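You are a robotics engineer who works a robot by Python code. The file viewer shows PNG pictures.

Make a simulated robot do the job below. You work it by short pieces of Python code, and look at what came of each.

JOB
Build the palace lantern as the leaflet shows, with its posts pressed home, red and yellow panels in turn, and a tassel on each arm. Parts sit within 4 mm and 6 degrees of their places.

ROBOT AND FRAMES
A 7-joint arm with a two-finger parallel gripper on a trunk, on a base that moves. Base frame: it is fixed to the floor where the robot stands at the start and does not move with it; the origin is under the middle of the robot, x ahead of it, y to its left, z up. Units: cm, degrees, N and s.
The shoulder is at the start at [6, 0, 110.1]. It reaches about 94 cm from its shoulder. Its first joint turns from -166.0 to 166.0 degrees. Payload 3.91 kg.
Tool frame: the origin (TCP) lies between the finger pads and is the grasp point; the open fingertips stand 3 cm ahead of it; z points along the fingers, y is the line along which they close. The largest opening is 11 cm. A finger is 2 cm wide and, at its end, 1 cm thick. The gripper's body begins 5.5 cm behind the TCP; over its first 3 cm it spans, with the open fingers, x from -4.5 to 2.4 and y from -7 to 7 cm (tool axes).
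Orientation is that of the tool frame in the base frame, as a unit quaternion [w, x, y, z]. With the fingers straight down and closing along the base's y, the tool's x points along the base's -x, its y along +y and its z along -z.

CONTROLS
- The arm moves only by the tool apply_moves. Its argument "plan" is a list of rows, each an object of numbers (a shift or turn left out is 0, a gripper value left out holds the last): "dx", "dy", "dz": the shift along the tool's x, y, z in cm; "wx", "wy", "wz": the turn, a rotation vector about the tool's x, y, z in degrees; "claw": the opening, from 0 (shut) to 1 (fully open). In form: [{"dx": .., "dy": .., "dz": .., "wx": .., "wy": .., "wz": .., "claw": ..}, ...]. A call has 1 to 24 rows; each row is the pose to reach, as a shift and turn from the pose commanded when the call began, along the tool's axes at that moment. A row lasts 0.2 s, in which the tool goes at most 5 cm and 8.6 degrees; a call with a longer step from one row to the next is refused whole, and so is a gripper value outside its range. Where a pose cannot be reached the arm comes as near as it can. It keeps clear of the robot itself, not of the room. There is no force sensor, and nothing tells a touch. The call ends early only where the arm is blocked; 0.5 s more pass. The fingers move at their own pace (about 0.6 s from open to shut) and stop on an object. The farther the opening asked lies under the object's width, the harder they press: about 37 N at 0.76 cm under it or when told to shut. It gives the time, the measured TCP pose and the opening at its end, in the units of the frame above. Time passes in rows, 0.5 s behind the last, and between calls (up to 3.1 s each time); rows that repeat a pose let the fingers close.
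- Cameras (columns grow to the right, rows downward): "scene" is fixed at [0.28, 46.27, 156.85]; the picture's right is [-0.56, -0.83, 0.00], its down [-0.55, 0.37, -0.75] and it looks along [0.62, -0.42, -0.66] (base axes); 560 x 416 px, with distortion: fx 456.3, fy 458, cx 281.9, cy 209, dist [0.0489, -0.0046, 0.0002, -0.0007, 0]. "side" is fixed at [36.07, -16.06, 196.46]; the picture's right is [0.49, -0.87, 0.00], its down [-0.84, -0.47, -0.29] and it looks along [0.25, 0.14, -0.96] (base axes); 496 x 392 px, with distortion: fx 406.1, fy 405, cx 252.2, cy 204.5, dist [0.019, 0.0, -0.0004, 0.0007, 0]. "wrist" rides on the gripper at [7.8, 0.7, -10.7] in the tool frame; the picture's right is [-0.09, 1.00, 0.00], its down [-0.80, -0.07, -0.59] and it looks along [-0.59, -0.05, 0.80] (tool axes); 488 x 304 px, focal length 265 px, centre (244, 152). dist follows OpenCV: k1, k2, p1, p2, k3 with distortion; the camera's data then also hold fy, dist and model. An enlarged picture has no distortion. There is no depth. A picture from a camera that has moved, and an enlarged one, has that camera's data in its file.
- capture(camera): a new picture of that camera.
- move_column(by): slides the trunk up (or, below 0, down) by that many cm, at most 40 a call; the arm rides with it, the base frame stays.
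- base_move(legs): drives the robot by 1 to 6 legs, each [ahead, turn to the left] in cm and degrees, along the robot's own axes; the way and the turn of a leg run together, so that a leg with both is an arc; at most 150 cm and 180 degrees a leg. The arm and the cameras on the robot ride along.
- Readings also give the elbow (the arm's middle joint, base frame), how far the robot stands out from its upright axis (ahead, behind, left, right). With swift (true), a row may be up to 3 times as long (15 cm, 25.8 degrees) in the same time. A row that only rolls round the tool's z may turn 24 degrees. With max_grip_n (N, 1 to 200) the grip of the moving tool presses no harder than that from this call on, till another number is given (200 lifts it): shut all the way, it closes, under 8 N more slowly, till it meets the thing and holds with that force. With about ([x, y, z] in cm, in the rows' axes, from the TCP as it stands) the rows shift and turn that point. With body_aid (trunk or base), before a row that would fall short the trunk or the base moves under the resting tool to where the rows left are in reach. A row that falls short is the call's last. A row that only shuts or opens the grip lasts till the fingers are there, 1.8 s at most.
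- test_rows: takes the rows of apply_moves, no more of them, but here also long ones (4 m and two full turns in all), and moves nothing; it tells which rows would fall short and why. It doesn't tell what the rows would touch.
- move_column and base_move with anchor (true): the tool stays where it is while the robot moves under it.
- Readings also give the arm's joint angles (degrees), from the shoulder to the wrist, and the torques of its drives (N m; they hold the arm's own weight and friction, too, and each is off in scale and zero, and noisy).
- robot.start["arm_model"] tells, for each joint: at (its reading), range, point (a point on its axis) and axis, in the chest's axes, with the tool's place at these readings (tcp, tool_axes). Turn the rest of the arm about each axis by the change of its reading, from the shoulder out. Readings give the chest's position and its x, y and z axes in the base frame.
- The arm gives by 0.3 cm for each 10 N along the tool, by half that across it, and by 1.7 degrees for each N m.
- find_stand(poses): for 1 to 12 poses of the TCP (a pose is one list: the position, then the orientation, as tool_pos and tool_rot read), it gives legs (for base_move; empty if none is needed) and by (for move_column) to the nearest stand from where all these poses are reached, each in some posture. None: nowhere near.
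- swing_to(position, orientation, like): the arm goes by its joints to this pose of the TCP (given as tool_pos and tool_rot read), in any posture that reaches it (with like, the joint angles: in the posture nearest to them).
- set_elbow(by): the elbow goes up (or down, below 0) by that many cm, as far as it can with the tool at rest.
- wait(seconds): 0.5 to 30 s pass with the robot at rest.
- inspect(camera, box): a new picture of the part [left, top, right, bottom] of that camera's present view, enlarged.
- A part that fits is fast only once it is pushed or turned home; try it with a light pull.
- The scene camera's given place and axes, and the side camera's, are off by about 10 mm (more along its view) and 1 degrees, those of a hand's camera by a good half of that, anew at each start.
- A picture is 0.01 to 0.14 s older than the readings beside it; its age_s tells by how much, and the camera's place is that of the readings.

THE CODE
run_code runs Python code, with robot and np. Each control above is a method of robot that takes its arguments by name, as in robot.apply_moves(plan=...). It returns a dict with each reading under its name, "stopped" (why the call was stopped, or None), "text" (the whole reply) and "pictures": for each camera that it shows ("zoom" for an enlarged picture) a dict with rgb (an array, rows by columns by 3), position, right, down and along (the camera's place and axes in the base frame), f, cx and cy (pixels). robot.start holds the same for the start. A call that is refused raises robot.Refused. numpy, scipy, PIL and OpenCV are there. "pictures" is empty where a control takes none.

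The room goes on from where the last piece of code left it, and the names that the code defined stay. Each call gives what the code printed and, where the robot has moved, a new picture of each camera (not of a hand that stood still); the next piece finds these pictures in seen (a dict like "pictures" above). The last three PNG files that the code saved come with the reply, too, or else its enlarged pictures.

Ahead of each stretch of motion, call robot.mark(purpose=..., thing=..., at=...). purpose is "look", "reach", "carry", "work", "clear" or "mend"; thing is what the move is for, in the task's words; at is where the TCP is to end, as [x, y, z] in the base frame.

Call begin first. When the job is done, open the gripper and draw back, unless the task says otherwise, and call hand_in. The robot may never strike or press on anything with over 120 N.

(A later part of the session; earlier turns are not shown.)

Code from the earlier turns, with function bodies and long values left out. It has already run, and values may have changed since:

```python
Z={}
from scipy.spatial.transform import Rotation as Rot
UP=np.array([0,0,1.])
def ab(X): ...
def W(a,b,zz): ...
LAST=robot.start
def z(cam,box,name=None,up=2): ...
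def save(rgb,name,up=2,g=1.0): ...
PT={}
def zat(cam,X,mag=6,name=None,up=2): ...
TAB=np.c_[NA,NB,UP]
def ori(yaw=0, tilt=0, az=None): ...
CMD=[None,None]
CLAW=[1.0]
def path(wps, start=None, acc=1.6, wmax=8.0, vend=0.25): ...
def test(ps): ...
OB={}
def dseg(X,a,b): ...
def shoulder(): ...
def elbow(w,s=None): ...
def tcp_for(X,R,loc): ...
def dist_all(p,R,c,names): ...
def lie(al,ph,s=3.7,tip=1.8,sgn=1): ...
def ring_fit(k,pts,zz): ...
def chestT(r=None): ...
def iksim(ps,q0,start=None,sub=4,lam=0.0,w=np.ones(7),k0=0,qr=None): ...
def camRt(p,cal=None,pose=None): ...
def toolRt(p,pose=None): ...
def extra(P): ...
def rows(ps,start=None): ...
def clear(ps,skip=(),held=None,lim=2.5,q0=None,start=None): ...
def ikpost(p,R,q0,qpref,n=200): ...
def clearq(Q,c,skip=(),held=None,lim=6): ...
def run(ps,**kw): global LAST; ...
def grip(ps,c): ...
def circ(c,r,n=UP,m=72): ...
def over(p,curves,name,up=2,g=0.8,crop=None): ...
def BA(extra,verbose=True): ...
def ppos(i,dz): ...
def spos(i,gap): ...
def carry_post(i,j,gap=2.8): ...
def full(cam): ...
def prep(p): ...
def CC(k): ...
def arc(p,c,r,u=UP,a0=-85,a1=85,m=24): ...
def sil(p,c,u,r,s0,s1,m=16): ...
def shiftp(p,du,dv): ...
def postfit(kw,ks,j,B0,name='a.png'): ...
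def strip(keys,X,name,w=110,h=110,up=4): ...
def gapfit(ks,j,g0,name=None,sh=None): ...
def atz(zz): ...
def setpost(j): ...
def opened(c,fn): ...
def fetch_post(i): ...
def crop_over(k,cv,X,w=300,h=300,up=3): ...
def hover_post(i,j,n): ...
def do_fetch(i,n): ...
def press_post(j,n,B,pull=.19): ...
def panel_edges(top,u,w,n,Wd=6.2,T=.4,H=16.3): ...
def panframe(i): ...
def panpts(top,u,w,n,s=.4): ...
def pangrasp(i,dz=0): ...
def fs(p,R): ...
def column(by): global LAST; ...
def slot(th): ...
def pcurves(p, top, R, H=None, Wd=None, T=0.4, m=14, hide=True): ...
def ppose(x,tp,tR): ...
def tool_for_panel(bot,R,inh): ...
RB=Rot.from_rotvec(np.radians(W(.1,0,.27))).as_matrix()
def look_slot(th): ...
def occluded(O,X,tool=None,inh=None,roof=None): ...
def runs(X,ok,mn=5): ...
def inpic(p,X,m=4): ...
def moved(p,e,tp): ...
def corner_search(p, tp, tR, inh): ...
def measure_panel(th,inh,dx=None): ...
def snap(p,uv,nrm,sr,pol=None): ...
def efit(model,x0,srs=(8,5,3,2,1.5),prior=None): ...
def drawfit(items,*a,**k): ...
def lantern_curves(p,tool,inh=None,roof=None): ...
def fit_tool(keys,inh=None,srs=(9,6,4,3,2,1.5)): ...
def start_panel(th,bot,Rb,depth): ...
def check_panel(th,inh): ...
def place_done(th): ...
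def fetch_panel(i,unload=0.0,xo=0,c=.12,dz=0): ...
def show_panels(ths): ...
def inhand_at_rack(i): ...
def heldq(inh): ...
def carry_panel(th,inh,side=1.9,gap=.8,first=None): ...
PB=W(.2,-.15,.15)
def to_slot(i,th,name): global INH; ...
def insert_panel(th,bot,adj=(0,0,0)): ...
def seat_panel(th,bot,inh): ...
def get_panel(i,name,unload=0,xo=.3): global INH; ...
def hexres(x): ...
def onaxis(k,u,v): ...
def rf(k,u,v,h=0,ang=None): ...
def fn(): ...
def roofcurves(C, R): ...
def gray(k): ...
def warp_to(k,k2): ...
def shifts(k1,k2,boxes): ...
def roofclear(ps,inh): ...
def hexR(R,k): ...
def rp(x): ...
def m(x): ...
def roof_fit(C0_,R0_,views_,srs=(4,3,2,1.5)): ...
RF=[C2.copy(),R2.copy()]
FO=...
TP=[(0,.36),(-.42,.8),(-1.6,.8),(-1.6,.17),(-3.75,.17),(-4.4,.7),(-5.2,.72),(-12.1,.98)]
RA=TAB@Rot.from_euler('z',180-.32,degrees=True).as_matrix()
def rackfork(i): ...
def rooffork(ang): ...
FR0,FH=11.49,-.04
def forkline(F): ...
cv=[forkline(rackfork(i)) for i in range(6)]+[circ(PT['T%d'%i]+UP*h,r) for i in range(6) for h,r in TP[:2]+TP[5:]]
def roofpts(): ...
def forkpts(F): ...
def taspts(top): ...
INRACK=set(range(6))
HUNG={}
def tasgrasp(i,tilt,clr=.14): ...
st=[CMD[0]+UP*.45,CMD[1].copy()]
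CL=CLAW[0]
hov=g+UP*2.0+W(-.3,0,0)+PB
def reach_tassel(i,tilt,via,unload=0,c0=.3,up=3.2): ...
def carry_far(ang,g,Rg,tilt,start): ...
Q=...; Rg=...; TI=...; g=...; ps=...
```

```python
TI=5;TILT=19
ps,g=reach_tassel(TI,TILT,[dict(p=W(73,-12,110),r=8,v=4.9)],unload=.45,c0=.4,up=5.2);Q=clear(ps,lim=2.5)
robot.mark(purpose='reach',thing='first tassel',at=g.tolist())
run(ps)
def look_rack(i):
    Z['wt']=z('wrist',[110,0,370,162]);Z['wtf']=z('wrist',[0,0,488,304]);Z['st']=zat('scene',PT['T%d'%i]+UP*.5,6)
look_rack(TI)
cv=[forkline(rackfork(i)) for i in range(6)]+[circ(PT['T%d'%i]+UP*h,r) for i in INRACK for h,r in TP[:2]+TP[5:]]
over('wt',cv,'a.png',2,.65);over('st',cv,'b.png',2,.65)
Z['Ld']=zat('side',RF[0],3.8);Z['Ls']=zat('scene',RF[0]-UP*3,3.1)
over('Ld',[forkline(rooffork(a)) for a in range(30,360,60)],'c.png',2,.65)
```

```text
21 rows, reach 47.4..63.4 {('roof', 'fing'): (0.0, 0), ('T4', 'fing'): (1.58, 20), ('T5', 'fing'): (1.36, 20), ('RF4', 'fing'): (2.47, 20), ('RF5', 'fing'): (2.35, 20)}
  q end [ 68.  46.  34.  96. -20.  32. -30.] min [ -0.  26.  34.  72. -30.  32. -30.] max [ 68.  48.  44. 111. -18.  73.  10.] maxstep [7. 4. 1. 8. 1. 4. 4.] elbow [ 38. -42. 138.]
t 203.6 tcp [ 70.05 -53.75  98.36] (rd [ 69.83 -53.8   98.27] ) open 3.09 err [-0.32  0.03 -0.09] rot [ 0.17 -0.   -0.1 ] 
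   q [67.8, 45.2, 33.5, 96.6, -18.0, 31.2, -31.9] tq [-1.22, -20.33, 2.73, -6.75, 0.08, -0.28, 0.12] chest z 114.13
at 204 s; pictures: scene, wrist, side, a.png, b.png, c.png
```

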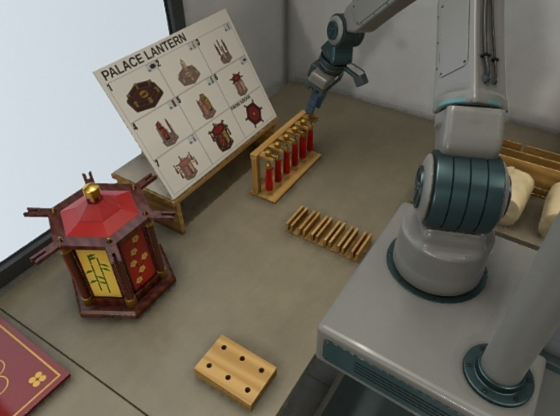

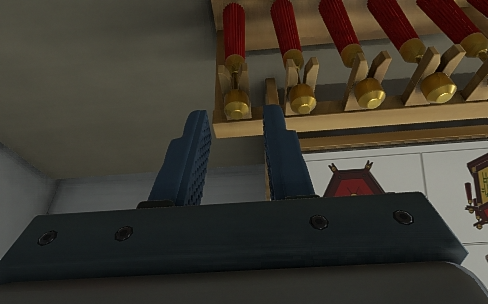

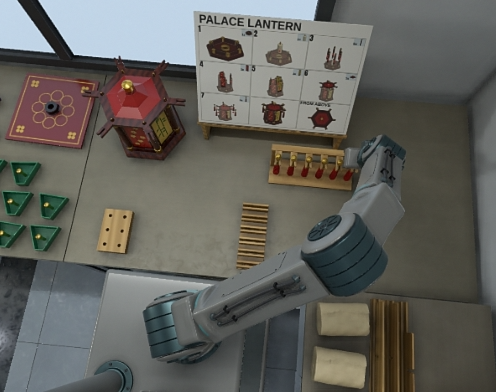

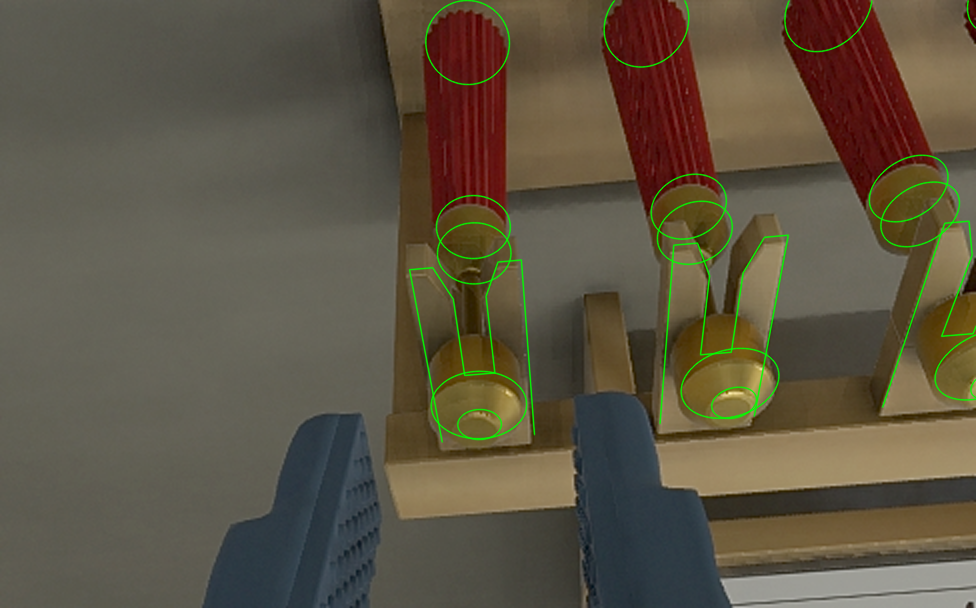

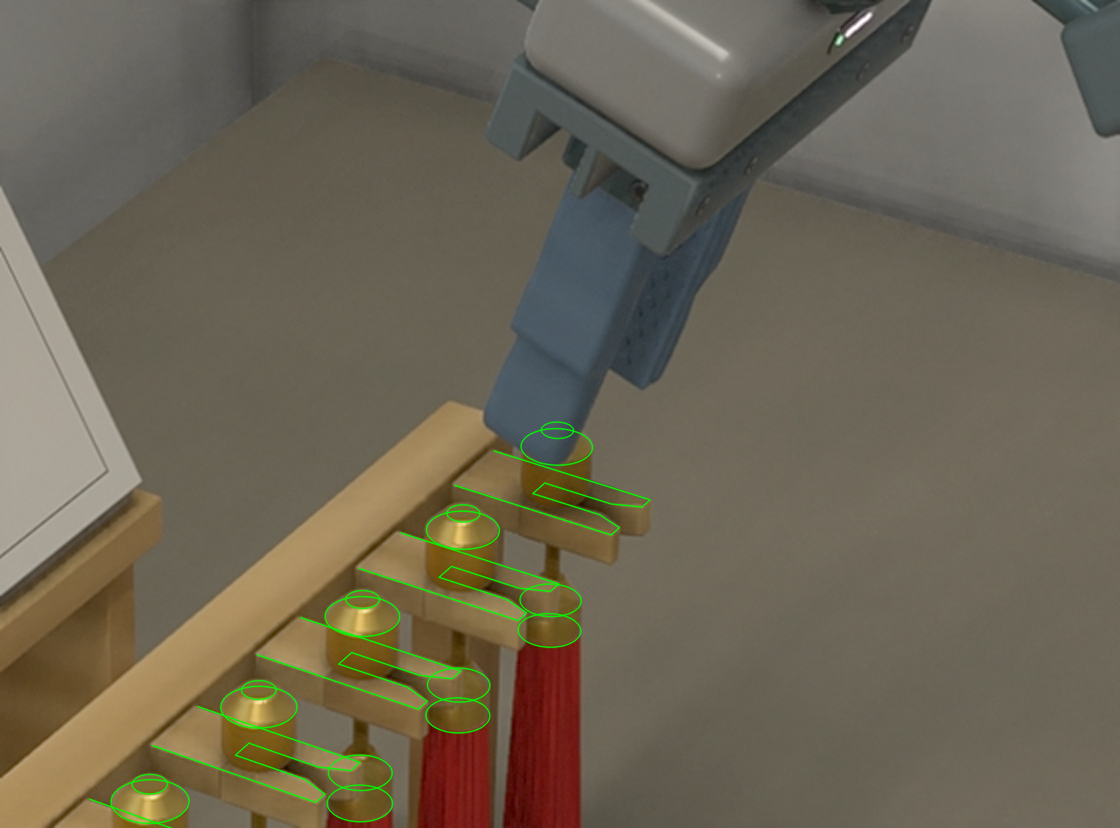

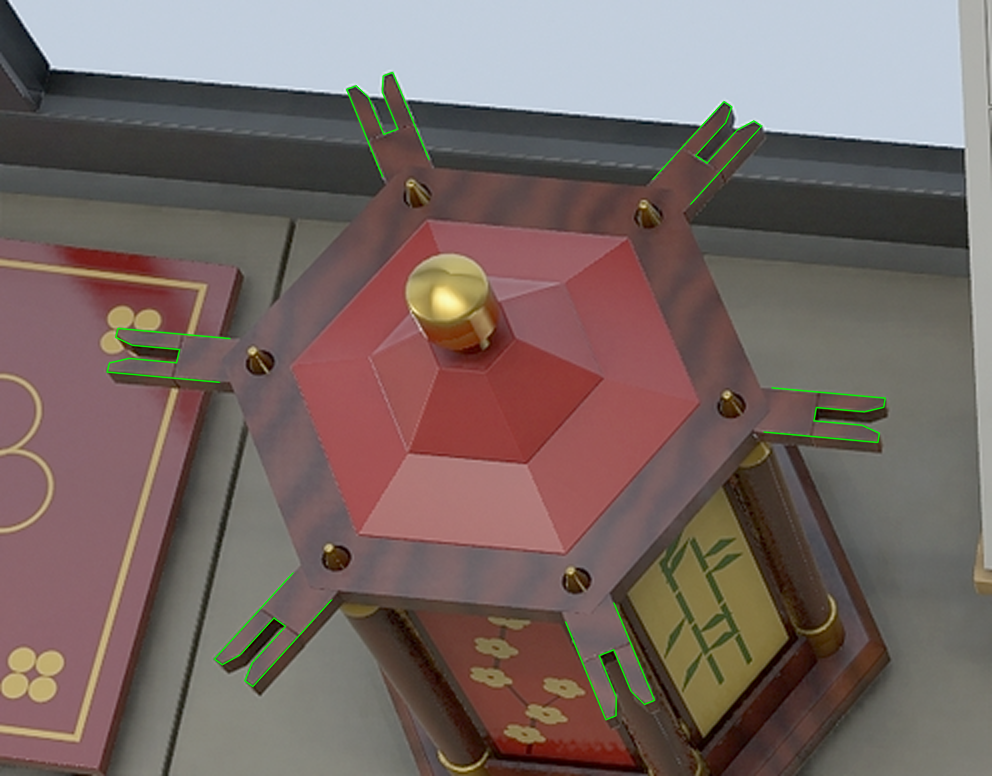

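```python
def tasrad(h):
    return np.where(h>0,-1,np.where(h<-12.1,-1,np.interp(-h,[0,.42,1.6,1.61,3.75,4.4,5.2,12.1],[.36,.8,.8,.17,.17,.7,.72,.98])))
def occ2(O,X,tool=None,tas=(),forks=(),roof=False,t0=.25):
    D=O-X;L=np.linalg.norm(D,axis=1);D=D/L[:,None];t=np.arange(t0,24,.12)
    P=(X[:,None,:]+t[None,:,None]*D[:,None,:]);valid=t[None,:]<L[:,None]-1;P=P.reshape(-1,3);hit=np.zeros(len(P),bool)
    for top,u in tas:
        Y=P-top;h=Y@u;r=np.linalg.norm(Y-np.outer(h,u),axis=1);rr=tasrad(h-.05);hit|=(rr>0)&(r<rr+.1)
    for F,A in forks:
        Y=(P-F)@A;hit|=(Y[:,0]>-2)&(Y[:,0]<2.45)&(abs(Y[:,1])<.97)&(Y[:,2]<-.02)&(Y[:,2]>-.95)&((abs(Y[:,1])>.22)|(Y[:,0]<0))
    if roof:
        Y=(P-RF[0])@RF[1];an=np.radians(np.arange(30,390,60));r=(Y[:,:2]@np.array([np.cos(an),np.sin(an)])).max(1)/.866;h=Y[:,2]
        hit|=(r<9.8)&(h>-1.05)&(h<np.interp(r,[1.46,4.14,7.3],[3.07,1.15,0])-.03)|(np.hypot(Y[:,0],Y[:,1])<1.55)&(h>3)&(h<6.4)|(r<9.3)&(h<-1)&(h>-18)
    if tool is not None:
        Y=(P-tool[0])@tool[1];h=LAST['opening']/2
        hit|=(abs(Y[:,0])<1.2)&(abs(Y[:,1])<h+np.where(Y[:,2]>.5,1.2,1.75))&(abs(Y[:,1])>h-.12)&(Y[:,2]<3.15)&(Y[:,2]>-6)
        hit|=(abs(Y[:,0])<2.6)&(abs(Y[:,1])<6.3)&(Y[:,2]<-5.3)&(Y[:,2]>-11)
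    return (hit.reshape(len(X),-1)&valid).any(1)
def forksegs(F,step=.16):
    L=forkline(F);return [np.linspace(a,b,max(3,int(np.linalg.norm(b-a)/step))+2)[1:-1] for a,b in zip(L[:-1],L[1:])]
def visible(p,curves,**k):
    out=[]
    for c in curves:
        ok=inpic(p,c)
        if ok.sum()<3: continue
        ok[ok]=~occ2(p['position'],c[ok],**k);i=np.flatnonzero(ok)
        for s in np.split(i,np.flatnonzero(np.diff(i)>1)+1):
            if len(s)>=3: out.append(c[s])
    return out
def fit_env(keys,curvefn,srs=(8,5,3,2,1.5),**k):
    P=[CC(q) for q in keys];tp,tR=Z[keys[0]]['tp'],Z[keys[0]]['tR'];cur=[visible(p,curvefn(p),tool=(tp,tR),**k) for p in P]
    m=lambda e:[(moved(p,e,tp),c) for p,cs in zip(P,cur) for c in cs]
    e,res=efit(m,np.zeros(6),srs=srs,prior=lambda e:np.r_[e[:3]/.08,e[3:]/.05])
    dR=Rot.from_rotvec(np.radians(e[3:6])).as_matrix()
    print('  tool fix',ab(e[:3]).round(2),ab(e[3:]).round(2),'res %.2f'%res,'n',sum(len(it[1]) for it in m(e)))
    return tp+e[:3],dR@tR,m(e),[moved(p,e,tp) for p in P]
def rackcurves(p):
    cv=[s for i in range(6) for s in forksegs(rackfork(i))]
    for i in INRACK:
        T=PT['T%d'%i];cv+=[c+ (c-T)*0 for c in sil(p,T,UP,.85,-7.5,-9.5,8)][:0]
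    a=W(73.47,-30.72,93.2);b=a+RA[:,1]*24.9
    cv+=[np.linspace(a,b,70)-RA[:,0]*1.79]
    return cv
def fingers(tp,tR,op):
    out=[]
    for s in(1,-1):
        out.append(tp+np.array([(1,s*op/2,-2),(1,s*op/2,3),(-1,s*op/2,3),(-1,s*op/2,-2)])@tR.T)
        out.append(tp+np.array([(1,s*(op/2+1),.3),(1,s*(op/2+1),3),(-1,s*(op/2+1),3),(-1,s*(op/2+1),.3)])@tR.T)
    return out
def measure_rack(i):
    tp,tR,it,P=fit_env(['wt','wtf'],rackcurves,tas=[(PT['T%d'%j],UP) for j in INRACK])
    drawfit([x for x in it if x[0]['rgb'] is P[0]['rgb']],'a.png');over('st',fingers(tp,tR,LAST['opening']),'b.png',3,.65,crop=(480,250,1200,950))
    return tp,tR
tp,tR=measure_rack(TI);print(ab(tp),ab(g))
```

```text
tool fix [-0.06  0.06 -0.09] [0.02 0.02 0.01] res 0.25 n 429
[ 69.988 -53.689  98.275] [ 70.476 -53.627  96.298]
at 204 s; pictures: a.png, b.png
```

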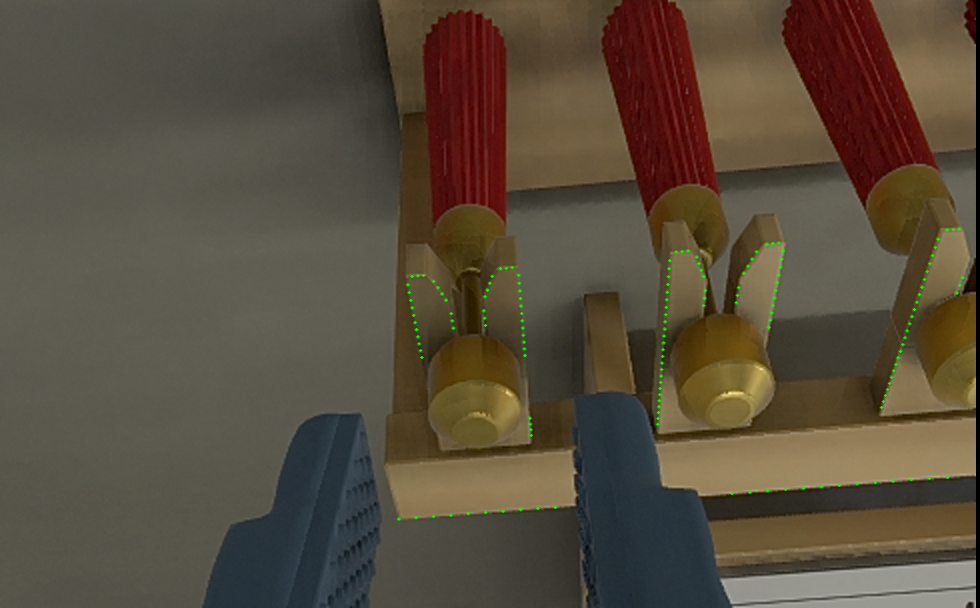

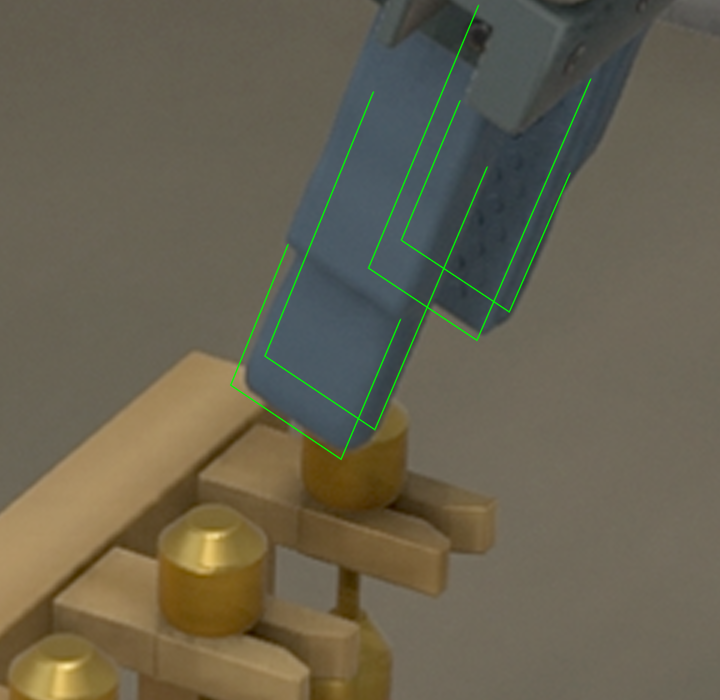

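```python
def grip_tassel(i,tilt,tp,name):
    g,Rg=tasgrasp(i,tilt);d=g-tp
    robot.mark(purpose='reach',thing=name,at=g.tolist())
    r=run(grip(path([dict(p=CMD[0]+d*[.9,.9,.5],r=.4,v=1),dict(p=CMD[0]+d,v=.8)],acc=.55,vend=.2),0.))
    look_rack(i);tp,tR=measure_rack(i);print('  tool-g',ab(tp-g).round(2));return r,tp,tR
r,tp,tR=grip_tassel(TI,TILT,tp,'first tassel')
save(Z['wt']['rgb'][60:290,150:330],'c.png',4,.6)
```

```text
t 205.3 tcp [ 70.6  -53.7   96.39] (rd [ 70.6  -53.69  96.35] ) open 1.45 err [-0.26  0.02 -0.08] rot [ 0.17  0.09 -0.16] 
   q [66.8, 47.5, 33.0, 95.9, -20.2, 29.6, -30.1] tq [-0.89, -21.44, 3.05, -6.41, 0.16, -0.2, 0.06] chest z 114.12
  tool fix [ 0.03  0.11 -0.04] [ 0.02  0.01 -0.  ] res 0.28 n 369
  tool-g [0.15 0.04 0.06]
at 205 s; pictures: scene, wrist, side, a.png, b.png, c.png
```

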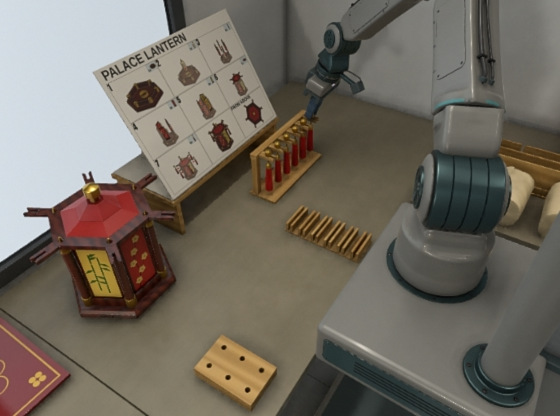

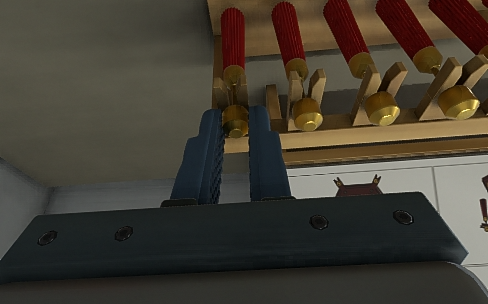

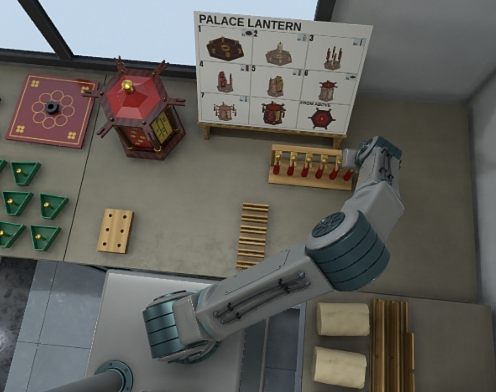

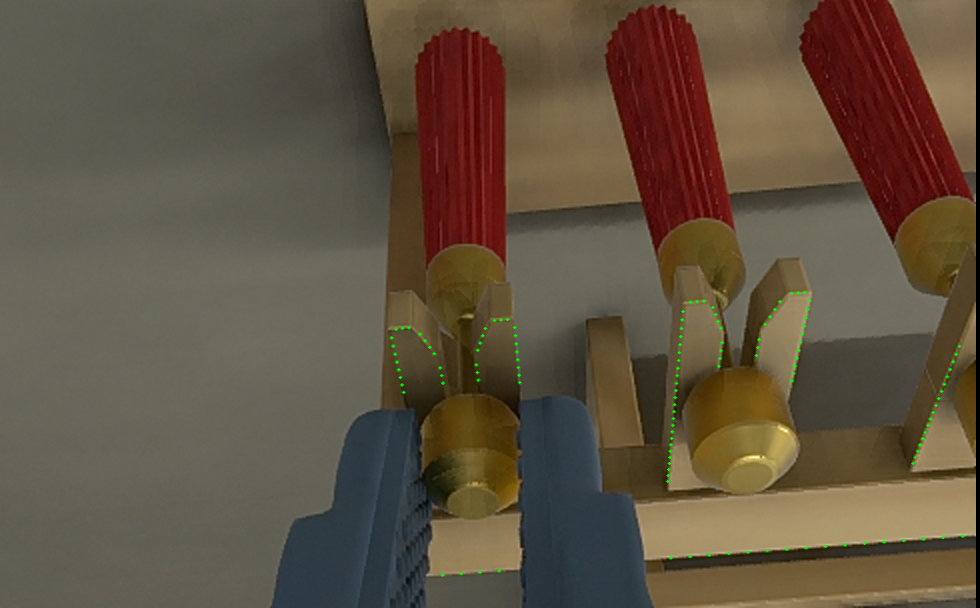

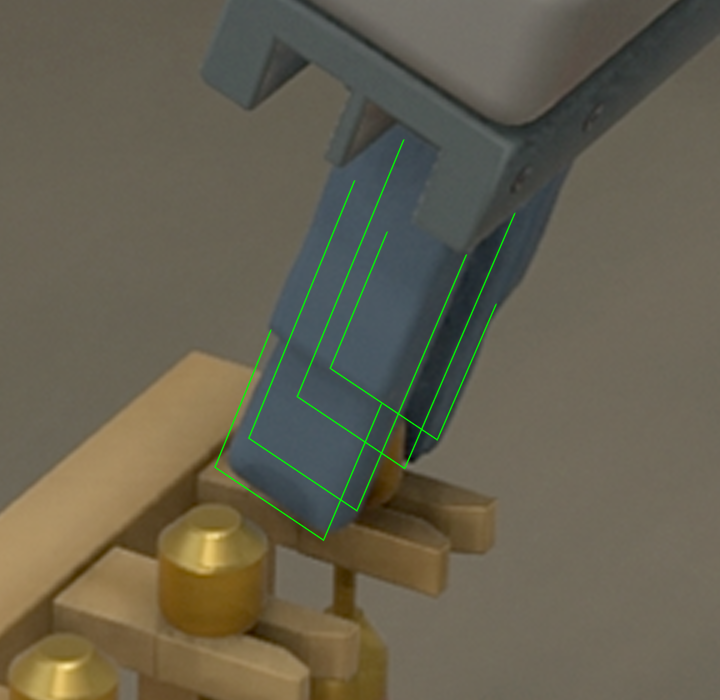

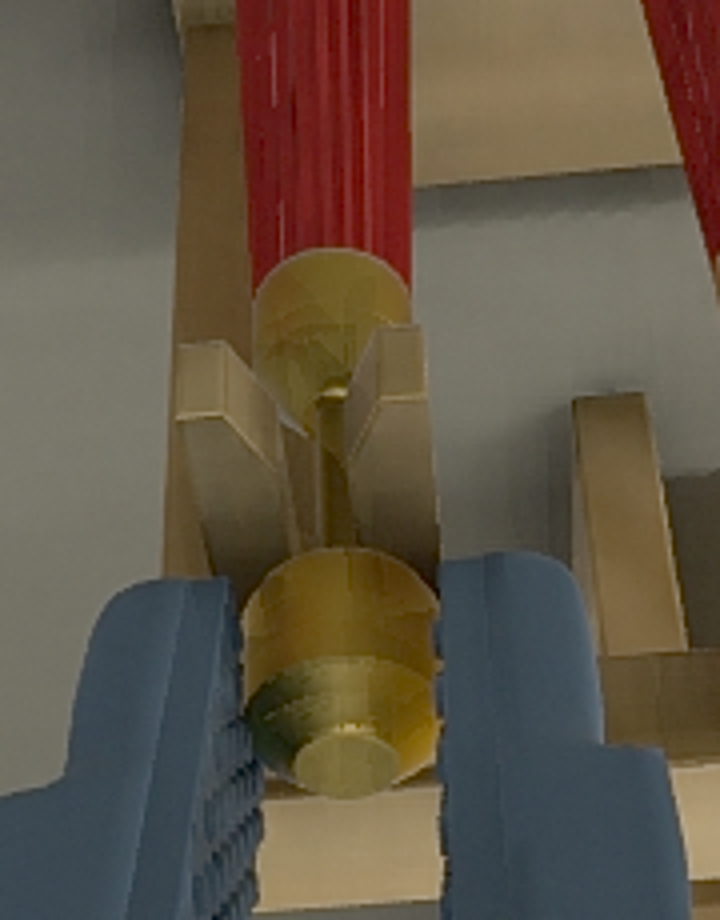

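```python
def tascurves(p,top,u):
    cv=[circ(top,.36,u,24),arc(p,top-u*1.6,.78,u,-70,70,16),arc(p,top-u*5.2,.72,u,-75,75,16),arc(p,top-u*12.1,.93,u,-75,75,16)]
    for s0,s1,r0,r1 in[(-5.6,-11.5,.73,.94)]:
        A=sil(p,top,u,r0,s0,s0,1);B=sil(p,top,u,r1,s1,s1,1);cv+=[np.linspace(a[0],b[0],16) for a,b in zip(A,B)]
    cv+=sil(p,top,u,.17,-1.7,-3.6,10)
    return cv
def fit_tassel(P,tp,tR,B,U,forks=(),roof=False,srs=(6,4,3,2,1.5)):
    ex=np.cross([0,1,0],U);ex/=np.linalg.norm(ex)
    def pose(x):
        b=B+ex*x[0]+np.array([0,x[1],0])+U*x[2];u=Rot.from_rotvec(np.radians([x[3],x[4],0])).apply(U);return b,u
    def cur(x,p): b,u=pose(x);return tascurves(p,tp+tR@b,tR@u)
    sel=[]
    for p in P:
        for n,c in enumerate(cur(np.zeros(5),p)):
            ok=inpic(p,c)
            if ok.sum()>=3:
                ok[ok]=~occ2(p['position'],c[ok],tool=(tp,tR),forks=forks,roof=roof,t0=.1)
                if n>=6: ok&=~occ2(p['position'],c,tas=[(tp+tR@B,tR@U)],t0=.9)
            i=np.flatnonzero(ok)
            sel+=[(p,n,s) for s in np.split(i,np.flatnonzero(np.diff(i)>1)+1) if len(s)>=3]
    def m(x):
        cs={id(p):cur(x,p) for p in P};return [(p,cs[id(p)][n][s]) for p,n,s in sel]
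    x,e=efit(m,np.zeros(5),srs=srs,prior=lambda x:[x[2]/.02]);b,u=pose(x)
    print('  in hand',b.round(3),'change',x.round(2),'lean',np.degrees(ab(tR@u)[:2]).round(1),'res %.2f'%e)
    return b,u,m(x)
def inhand_rack(i):
    tp,tR,it,P=fit_env(['wt','wtf'],rackcurves,tas=[(PT['T%d'%j],UP) for j in INRACK])
    B=tR.T@(PT['T%d'%i]-tp);U=tR.T@UP;print('  from rack',B.round(3))
    B,U,it2=fit_tassel(P[:1],tp,tR,B,U,forks=[rackfork(i)]);drawfit(it2,'a.png',(400,608));return B,U,tp,tR
B,U,tp,tR=inhand_rack(TI)
def heldt(B,U): return [(B-U*5,B-U*11.4,1.0),(B-U*1.8,B-U*3.8,.2)]
def carry_far(ang,i,tilt,B,tp):
    F,A=rooffork(ang);yaw=ang if ang<180 else ang-360;R=RB@ori(yaw-.46,tilt);Rg=CMD[1]
    top=CMD[0]+Rg@B;t=ab(top);end=F+A[:,0]*3.3+UP*(1.61+.55)+W(.1,-.1,.15);sg=1 if ang==30 else -1
    P=lambda X,R_:X-R_@B
    Rm=ori(yaw*.4,tilt)
    wp=[dict(p=P(top+W(-.5,0,.45),Rg),r=.3,v=1.6),dict(p=P(top+W(-3.9,0,.55),Rg),r=.9,v=2.6),dict(p=P(W(67.6,t[1]+12,106.5),Rg),r=8,v=4.97),dict(p=P(W(77,-11,115),Rm),R=Rm,r=10,v=4.97),
        dict(p=P(W(94,5.5,115.3),R),R=R,r=2.5,v=4.97),dict(p=P(W(95.5,7.3+sg*2.5,103.3),R),r=3.5,v=4.5),dict(p=P(end-sg*A[:,1]*1.5+A[:,0]*.2,R),r=1.5,v=3),dict(p=P(end,R),v=2)]
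    return path(wp,acc=1.5,vend=.3),wp
ps,wp=carry_far(30,TI,TILT,B,tp);Q=clear(ps,held=heldt(B,U),skip=('T5','RF5'),lim=2)
Q=clear(path([dict(w,v=.6) for w in wp]),held=heldt(B,U),skip=('T5','RF5'),lim=2)
for (p_,R_,c) in ps: print(ab(p_+R_@B).round(1))
```

```text
tool fix [ 0.03  0.11 -0.04] [ 0.02  0.01 -0.  ] res 0.28 n 369
  from rack [ 0.054 -0.046  1.829]
  in hand [-0.08   0.058  1.871] change [0.14 0.1  0.   0.51 0.26] lean [0.3 0.5] res 0.40
23 rows, reach 44.7..69.4 {('rack', 'held'): (2.0, 0), ('RF4', 'held'): (0.62, 3), ('T4', 'held'): (1.83, 3), ('T3', 'held'): (1.77, 4), ('RF3', 'held'): (0.6, 4), ('T2', 'held'): (1.31, 5), ('RF2', 'held'): (0.81, 5), ('T1', 'held'): (1.51, 6), ('F30', 'fing'): (0.94, 22), ('F30', 'held'): (0.78, 22)}
  q end [ -8.  63.  38.  51. -37.  57.   8.] min [ -8.  16.  33.  50. -37.  28. -32.] max [ 72.  63.  48. 117. -10.  63.  10.] maxstep [ 7.  7.  3. 13.  4.  6.  6.] elbow [ 60.  -8. 129.]
156 rows, reach 44.7..69.5 {('rack', 'fing'): (1.9, 0), ('rack', 'held'): (1.66, 0), ('RF4', 'held'): (0.58, 13), ('T4', 'held'): (1.79, 16), ('RF3', 'held'): (0.51, 27), ('T3', 'held'): (1.76, 26), ('RF2', 'held'): (0.5, 31), ('T2', 'held'): (1.25, 34), ('RF1', 'held'): (1.85, 37), ('T1', 'held'): (1.5, 41), ('T0', 'held'): (1.99, 47), ('F30', 'fing'): (0.94, 155), ('F30', 'held'): (0.78, 155)}
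  q end [ -8.  62.  38.  51. -37.  57.   8.] min [ -8.  16.  33.  49. -37.  28. -32.] max [ 72.  63.  48. 117. -10.  64.  10.] maxstep [1. 1. 0. 2. 0. 1. 1.] elbow [ 60.  -8. 129.]
[ 70.8 -53.7  95.2]
[ 68.6 -53.7  95.3]
[ 67.6 -52.   96.8]
[ 67.6 -48.7  99.9]
[ 67.7 -45.  103.2]
[ 68.2 -41.  105.8]
[ 69.2 -36.7 107.8]
[ 70.5 -32.1 109.1]
[ 71.9 -27.6 110.4]
[ 73.3 -23.1 111.6]
[ 74.7 -18.6 112.9]
[ 76.6 -14.2 113.9]
[ 79.1 -10.  114.6]
[ 82.1  -6.2 115. ]
[ 85.5  -2.7 115.2]
[ 89.1   0.7 115.2]
[ 92.6   4.1 115.2]
[ 94.3   6.5 112.6]
[ 94.9   8.  108.4]
[ 95.4   9.4 104.5]
[ 95.8  11.8 102.8]
[ 95.6  13.9 102.4]
[ 95.1  14.5 102.4]
at 205 s; pictures: a.png
```

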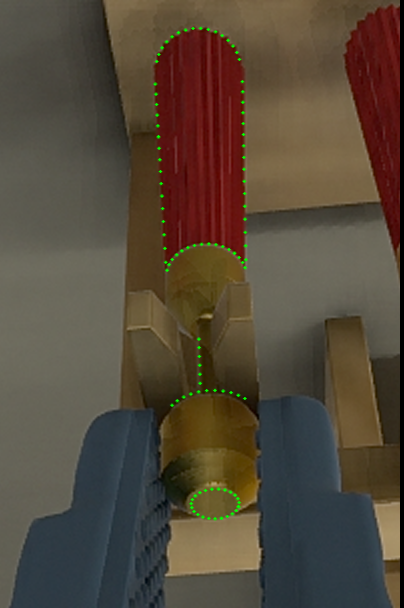

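```python
def carry_far(ang,i,tilt,B,tp):
    F,A=rooffork(ang);yaw=ang if ang<180 else ang-360;R=RB@ori(yaw-.46,tilt);Rg=CMD[1]
    top=CMD[0]+Rg@B;t=ab(top);end=F+A[:,0]*3.3+UP*(1.61+.55)+W(.1,-.1,.15);sg=1 if ang==30 else -1
    P=lambda X,R_:X-R_@B
    Rm=ori(yaw*.4,tilt)
    wp=[dict(p=P(top+W(-.5,0,.45),Rg),r=.3,v=1.6),dict(p=P(top+W(-5.0,0,.55),Rg),r=1.6,v=2.6),dict(p=P(W(65.8,t[1]+12.5,107),Rg),r=7,v=4.97),dict(p=P(W(77,-11,115),Rm),R=Rm,r=10,v=4.97),
        dict(p=P(W(94.2,5.5,115.3),R),R=R,r=2.5,v=4.97),dict(p=P(W(95.6,7.3+sg*2.3,103.3),R),r=3.5,v=4.5),dict(p=P(end-sg*A[:,1]*1.8+A[:,0]*.3,R),r=1.5,v=3),dict(p=P(end,R),v=2)]
    return path(wp,acc=1.4,vend=.3),wp
ps,wp=carry_far(30,TI,TILT,B,tp);Q=clear(ps,held=heldt(B,U),skip=('T5','RF5'),lim=2.5)
Q=clear(path([dict(w,v=.6) for w in wp]),held=heldt(B,U),skip=('T5','RF5'),lim=2.5)
for (p_,R_,c) in ps: print(ab(p_+R_@B).round(1))
test(ps)
```

```text
24 rows, reach 43.6..69.4 {('rack', 'fing'): (2.2, 0), ('rack', 'held'): (1.96, 0), ('T4', 'fing'): (2.5, 0), ('T4', 'held'): (2.48, 0), ('RF4', 'fing'): (2.5, 0), ('RF4', 'held'): (1.87, 3), ('RF3', 'held'): (2.22, 4), ('RF2', 'held'): (2.38, 5), ('roof', 'held'): (2.43, 16), ('L0', 'held'): (2.21, 16), ('F30', 'fing'): (0.94, 23), ('F30', 'held'): (0.78, 23)}
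  q end [ -8.  63.  39.  51. -38.  57.   9.] min [ -8.  15.  33.  50. -38.  27. -33.] max [ 74.  63.  50. 119.  -8.  65.  10.] maxstep [ 7.  7.  3. 14.  4.  6.  6.] elbow [ 60.  -9. 129.]
159 rows, reach 43.6..69.6 {('rack', 'fing'): (1.91, 0), ('rack', 'held'): (1.67, 0), ('T4', 'fing'): (2.5, 1), ('T4', 'held'): (2.48, 0), ('RF4', 'fing'): (2.46, 0), ('RF4', 'held'): (1.87, 14), ('RF3', 'held'): (2.18, 24), ('RF2', 'held'): (2.23, 33), ('L0', 'held'): (2.17, 120), ('roof', 'held'): (2.38, 120), ('F30', 'held'): (0.78, 158), ('F30', 'fing'): (0.94, 158)}
  q end [ -8.  63.  39.  51. -38.  57.   9.] min [ -8.  15.  33.  49. -38.  27. -33.] max [ 74.  63.  50. 119.  -8.  65.  10.] maxstep [1. 1. 0. 2. 1. 1. 1.] elbow [ 60.  -9. 129.]
[ 70.9 -53.7  95.2]
[ 68.8 -53.7  95.2]
[ 66.7 -53.1  95.8]
[ 66.3 -50.2  98.5]
[ 66.1 -46.7 101.8]
[ 66.2 -43.  104.9]
[ 66.9 -38.9 107.2]
[ 68.3 -34.5 108.8]
[ 69.9 -30.1 109.9]
[ 71.5 -25.7 111.1]
[ 73.2 -21.3 112.3]
[ 74.9 -16.9 113.4]
[ 77.2 -12.8 114.2]
[ 79.9  -8.8 114.8]
[ 83.1  -5.1 115.1]
[ 86.6  -1.8 115.2]
[ 90.1   1.5 115.2]
[ 93.4   4.8 115. ]
[ 94.6   6.7 111.7]
[ 95.1   8.2 107.5]
[ 95.6   9.6 103.9]
[ 96.1  12.1 102.6]
[ 95.6  13.9 102.4]
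[ 95.1  14.5 102.4]
24 rows: every row is in reach
at 205 s; pictures: scene, wrist, side
```

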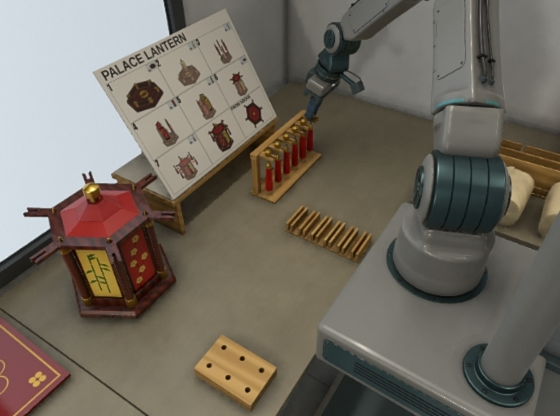

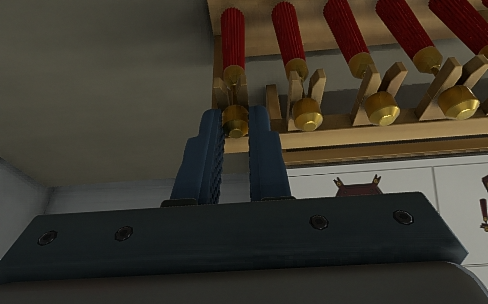

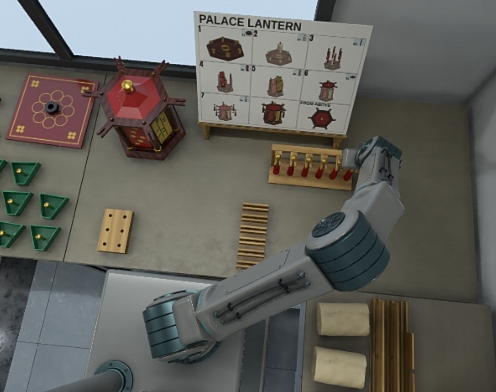

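```python
def hangpos(ang): F,A=rooffork(ang);return F+A[:,0]*.42+UP*1.6
def roofenv(p):
    C,R=RF;cv=[s for a in range(30,360,60) for s in forksegs(rooffork(a))]
    for k in range(6):
        A,B_=hexR(R,k),hexR(R,k+1)
        cv+=[np.linspace(C+A[:,0]*7.33,C+B_[:,0]*7.33,22)[1:-1]]
    return cv
def look_fork(ang):
    F,A=rooffork(ang);Z['wt']=z('wrist',[130,0,350,137]);Z['wtf']=z('wrist',[0,0,488,304]);Z['st']=zat('scene',F+A[:,0]*2,6);Z['dt']=zat('side',F+A[:,0]*2,6)
def measure_fork(ang,B,U,show=True):
    F,A=rooffork(ang);tp,tR=Z['wt']['tp'],Z['wt']['tR']
    tp,tR,it,P=fit_env(['wt','wtf'],roofenv,tas=[(tp+tR@B,tR@U)]+[(t,UP) for t in HUNG.values()],roof=True,srs=(7,5,3,2,1.5))
    B,U,it2=fit_tassel(P[:1],tp,tR,B,U,forks=[rooffork(ang)],roof=True)
    top=tp+tR@B;u=tR@U;s=top-u*2.5;x=A.T@(s-F);print('  stem in fork frame',x[:2].round(2),'bead over fork %.2f'%((top-F)[2]-1.6))
    drawfit([q for q in it if q[0]['rgb'] is P[0]['rgb']]+it2,'a.png')
    cv=[forkline((F,A))]+[(circ(top+u*h,r,u),1) for h,r in TP[1:3]+TP[5:]]+[(np.array([top-u*1.6,top-u*3.75]),1)]
    over('st',cv,'b.png',2,.65);over('dt',cv,'c.png',2,.65)
    return B,U,top,u
robot.mark(purpose='carry',thing='first tassel',at=(hangpos(30)-ps[-1][1]@B).tolist())
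r=run(ps);INRACK.discard(TI);del OB['T%d'%TI]
look_fork(30)
assert r['opening']>1.2
B,U,top,u=measure_fork(30,B,U)
```

```text
t 210.5 tcp [ 94.49  14.18 103.97] (rd [ 94.42  14.16 104.09] ) open 1.44 err [-0.04  0.05 -0.12] rot [ 0.21  0.1  -0.26] 
   q [-8.5, 62.4, 38.0, 50.8, -36.8, 56.7, 8.5] tq [-0.49, -26.66, 3.21, -7.82, 0.15, -0.23, -0.05] chest z 114.11
  tool fix [-0.02 -0.    0.04] [-0.  0.  0.] res 0.29 n 174
  in hand [-0.132  0.075  1.89 ] change [ 0.06  0.02 -0.    0.94  0.44] lean [-0.2  1.4] res 0.27
  stem in fork frame [ 3.34 -0.1 ] bead over fork 0.63
at 211 s; pictures: scene, wrist, side, a.png, b.png, c.png
```

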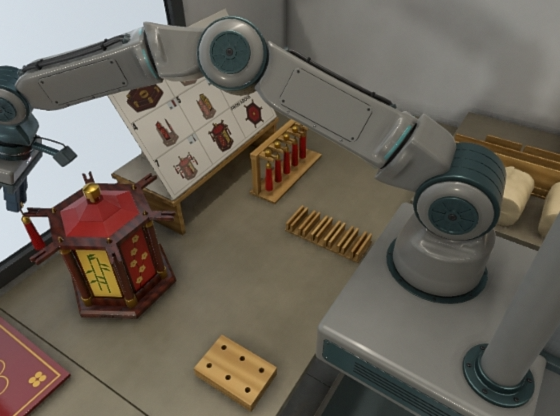

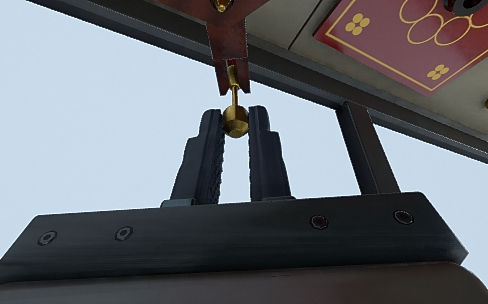

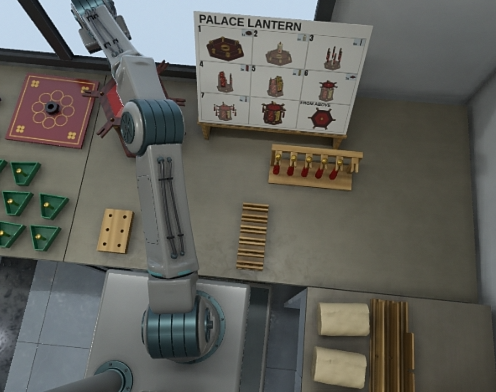

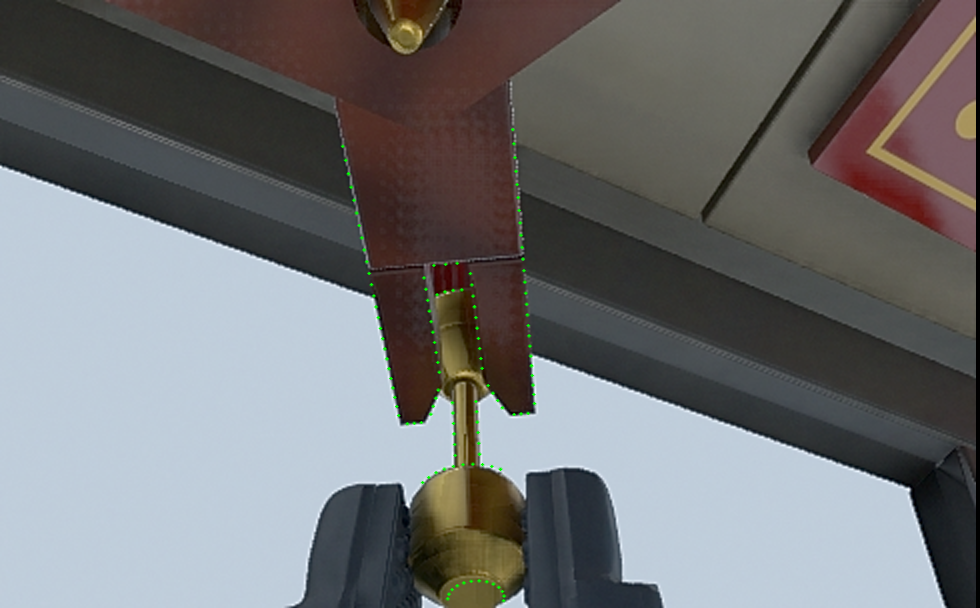

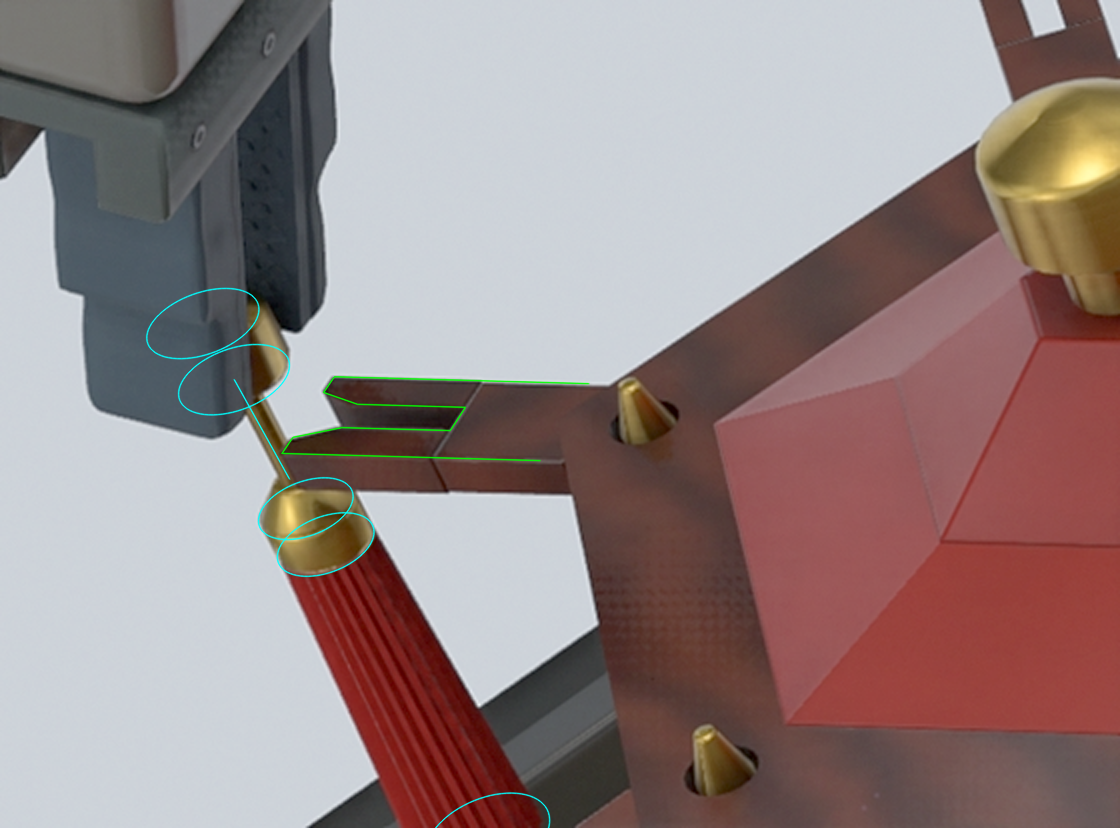

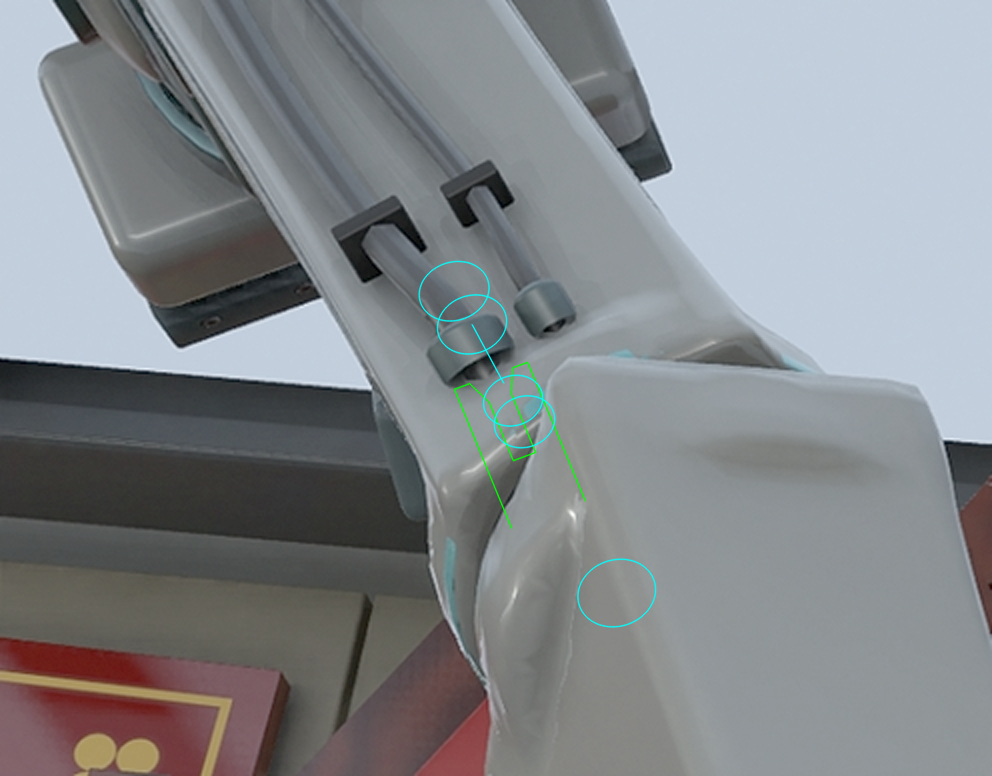

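```python
def slide_in(ang,top,u,name,adj=0):
    F,A=rooffork(ang);x=A.T@(top-u*2.3-F);h=(top-F)[2]-1.6;lat=-A[:,1]*(x[1]+adj);rad=-A[:,0]*(x[0]-.42)
    wp=[dict(p=CMD[0]+lat+rad*.25-UP*max(0,h-.55),r=.3,v=.9),dict(p=CMD[0]+lat+rad-UP*(h-.35),r=.25,v=1.0),dict(p=CMD[0]+lat+rad-UP*(h-.02),v=.5)]
    robot.mark(purpose='carry',thing=name,at=wp[-1]['p'].tolist())
    return run(path(wp,acc=.45,vend=.15))
r=slide_in(30,top,u,'first tassel');look_fork(30);B,U,top,u=measure_fork(30,B,U)
```

```text
t 211.8 tcp [ 91.8   12.88 103.28] (rd [ 91.85  12.86 103.32] ) open 1.44 err [-0.14  0.11 -0.19] rot [ 0.15  0.12 -0.2 ] 
   q [-4.4, 57.6, 39.0, 63.2, -38.5, 51.2, 12.7] tq [-0.57, -25.47, 3.11, -7.15, 0.05, -0.18, 0.06] chest z 113.95
  tool fix [-0.02 -0.04 -0.03] [ 0.   -0.    0.01] res 0.18 n 111
  in hand [0.024 0.021 1.834] change [-0.16 -0.05  0.   -6.4   8.05] lean [9.7 0.4] res 0.24
  stem in fork frame [-0.18  0.26] bead over fork -0.13
at 212 s; pictures: scene, wrist, side, a.png, b.png, c.png
```

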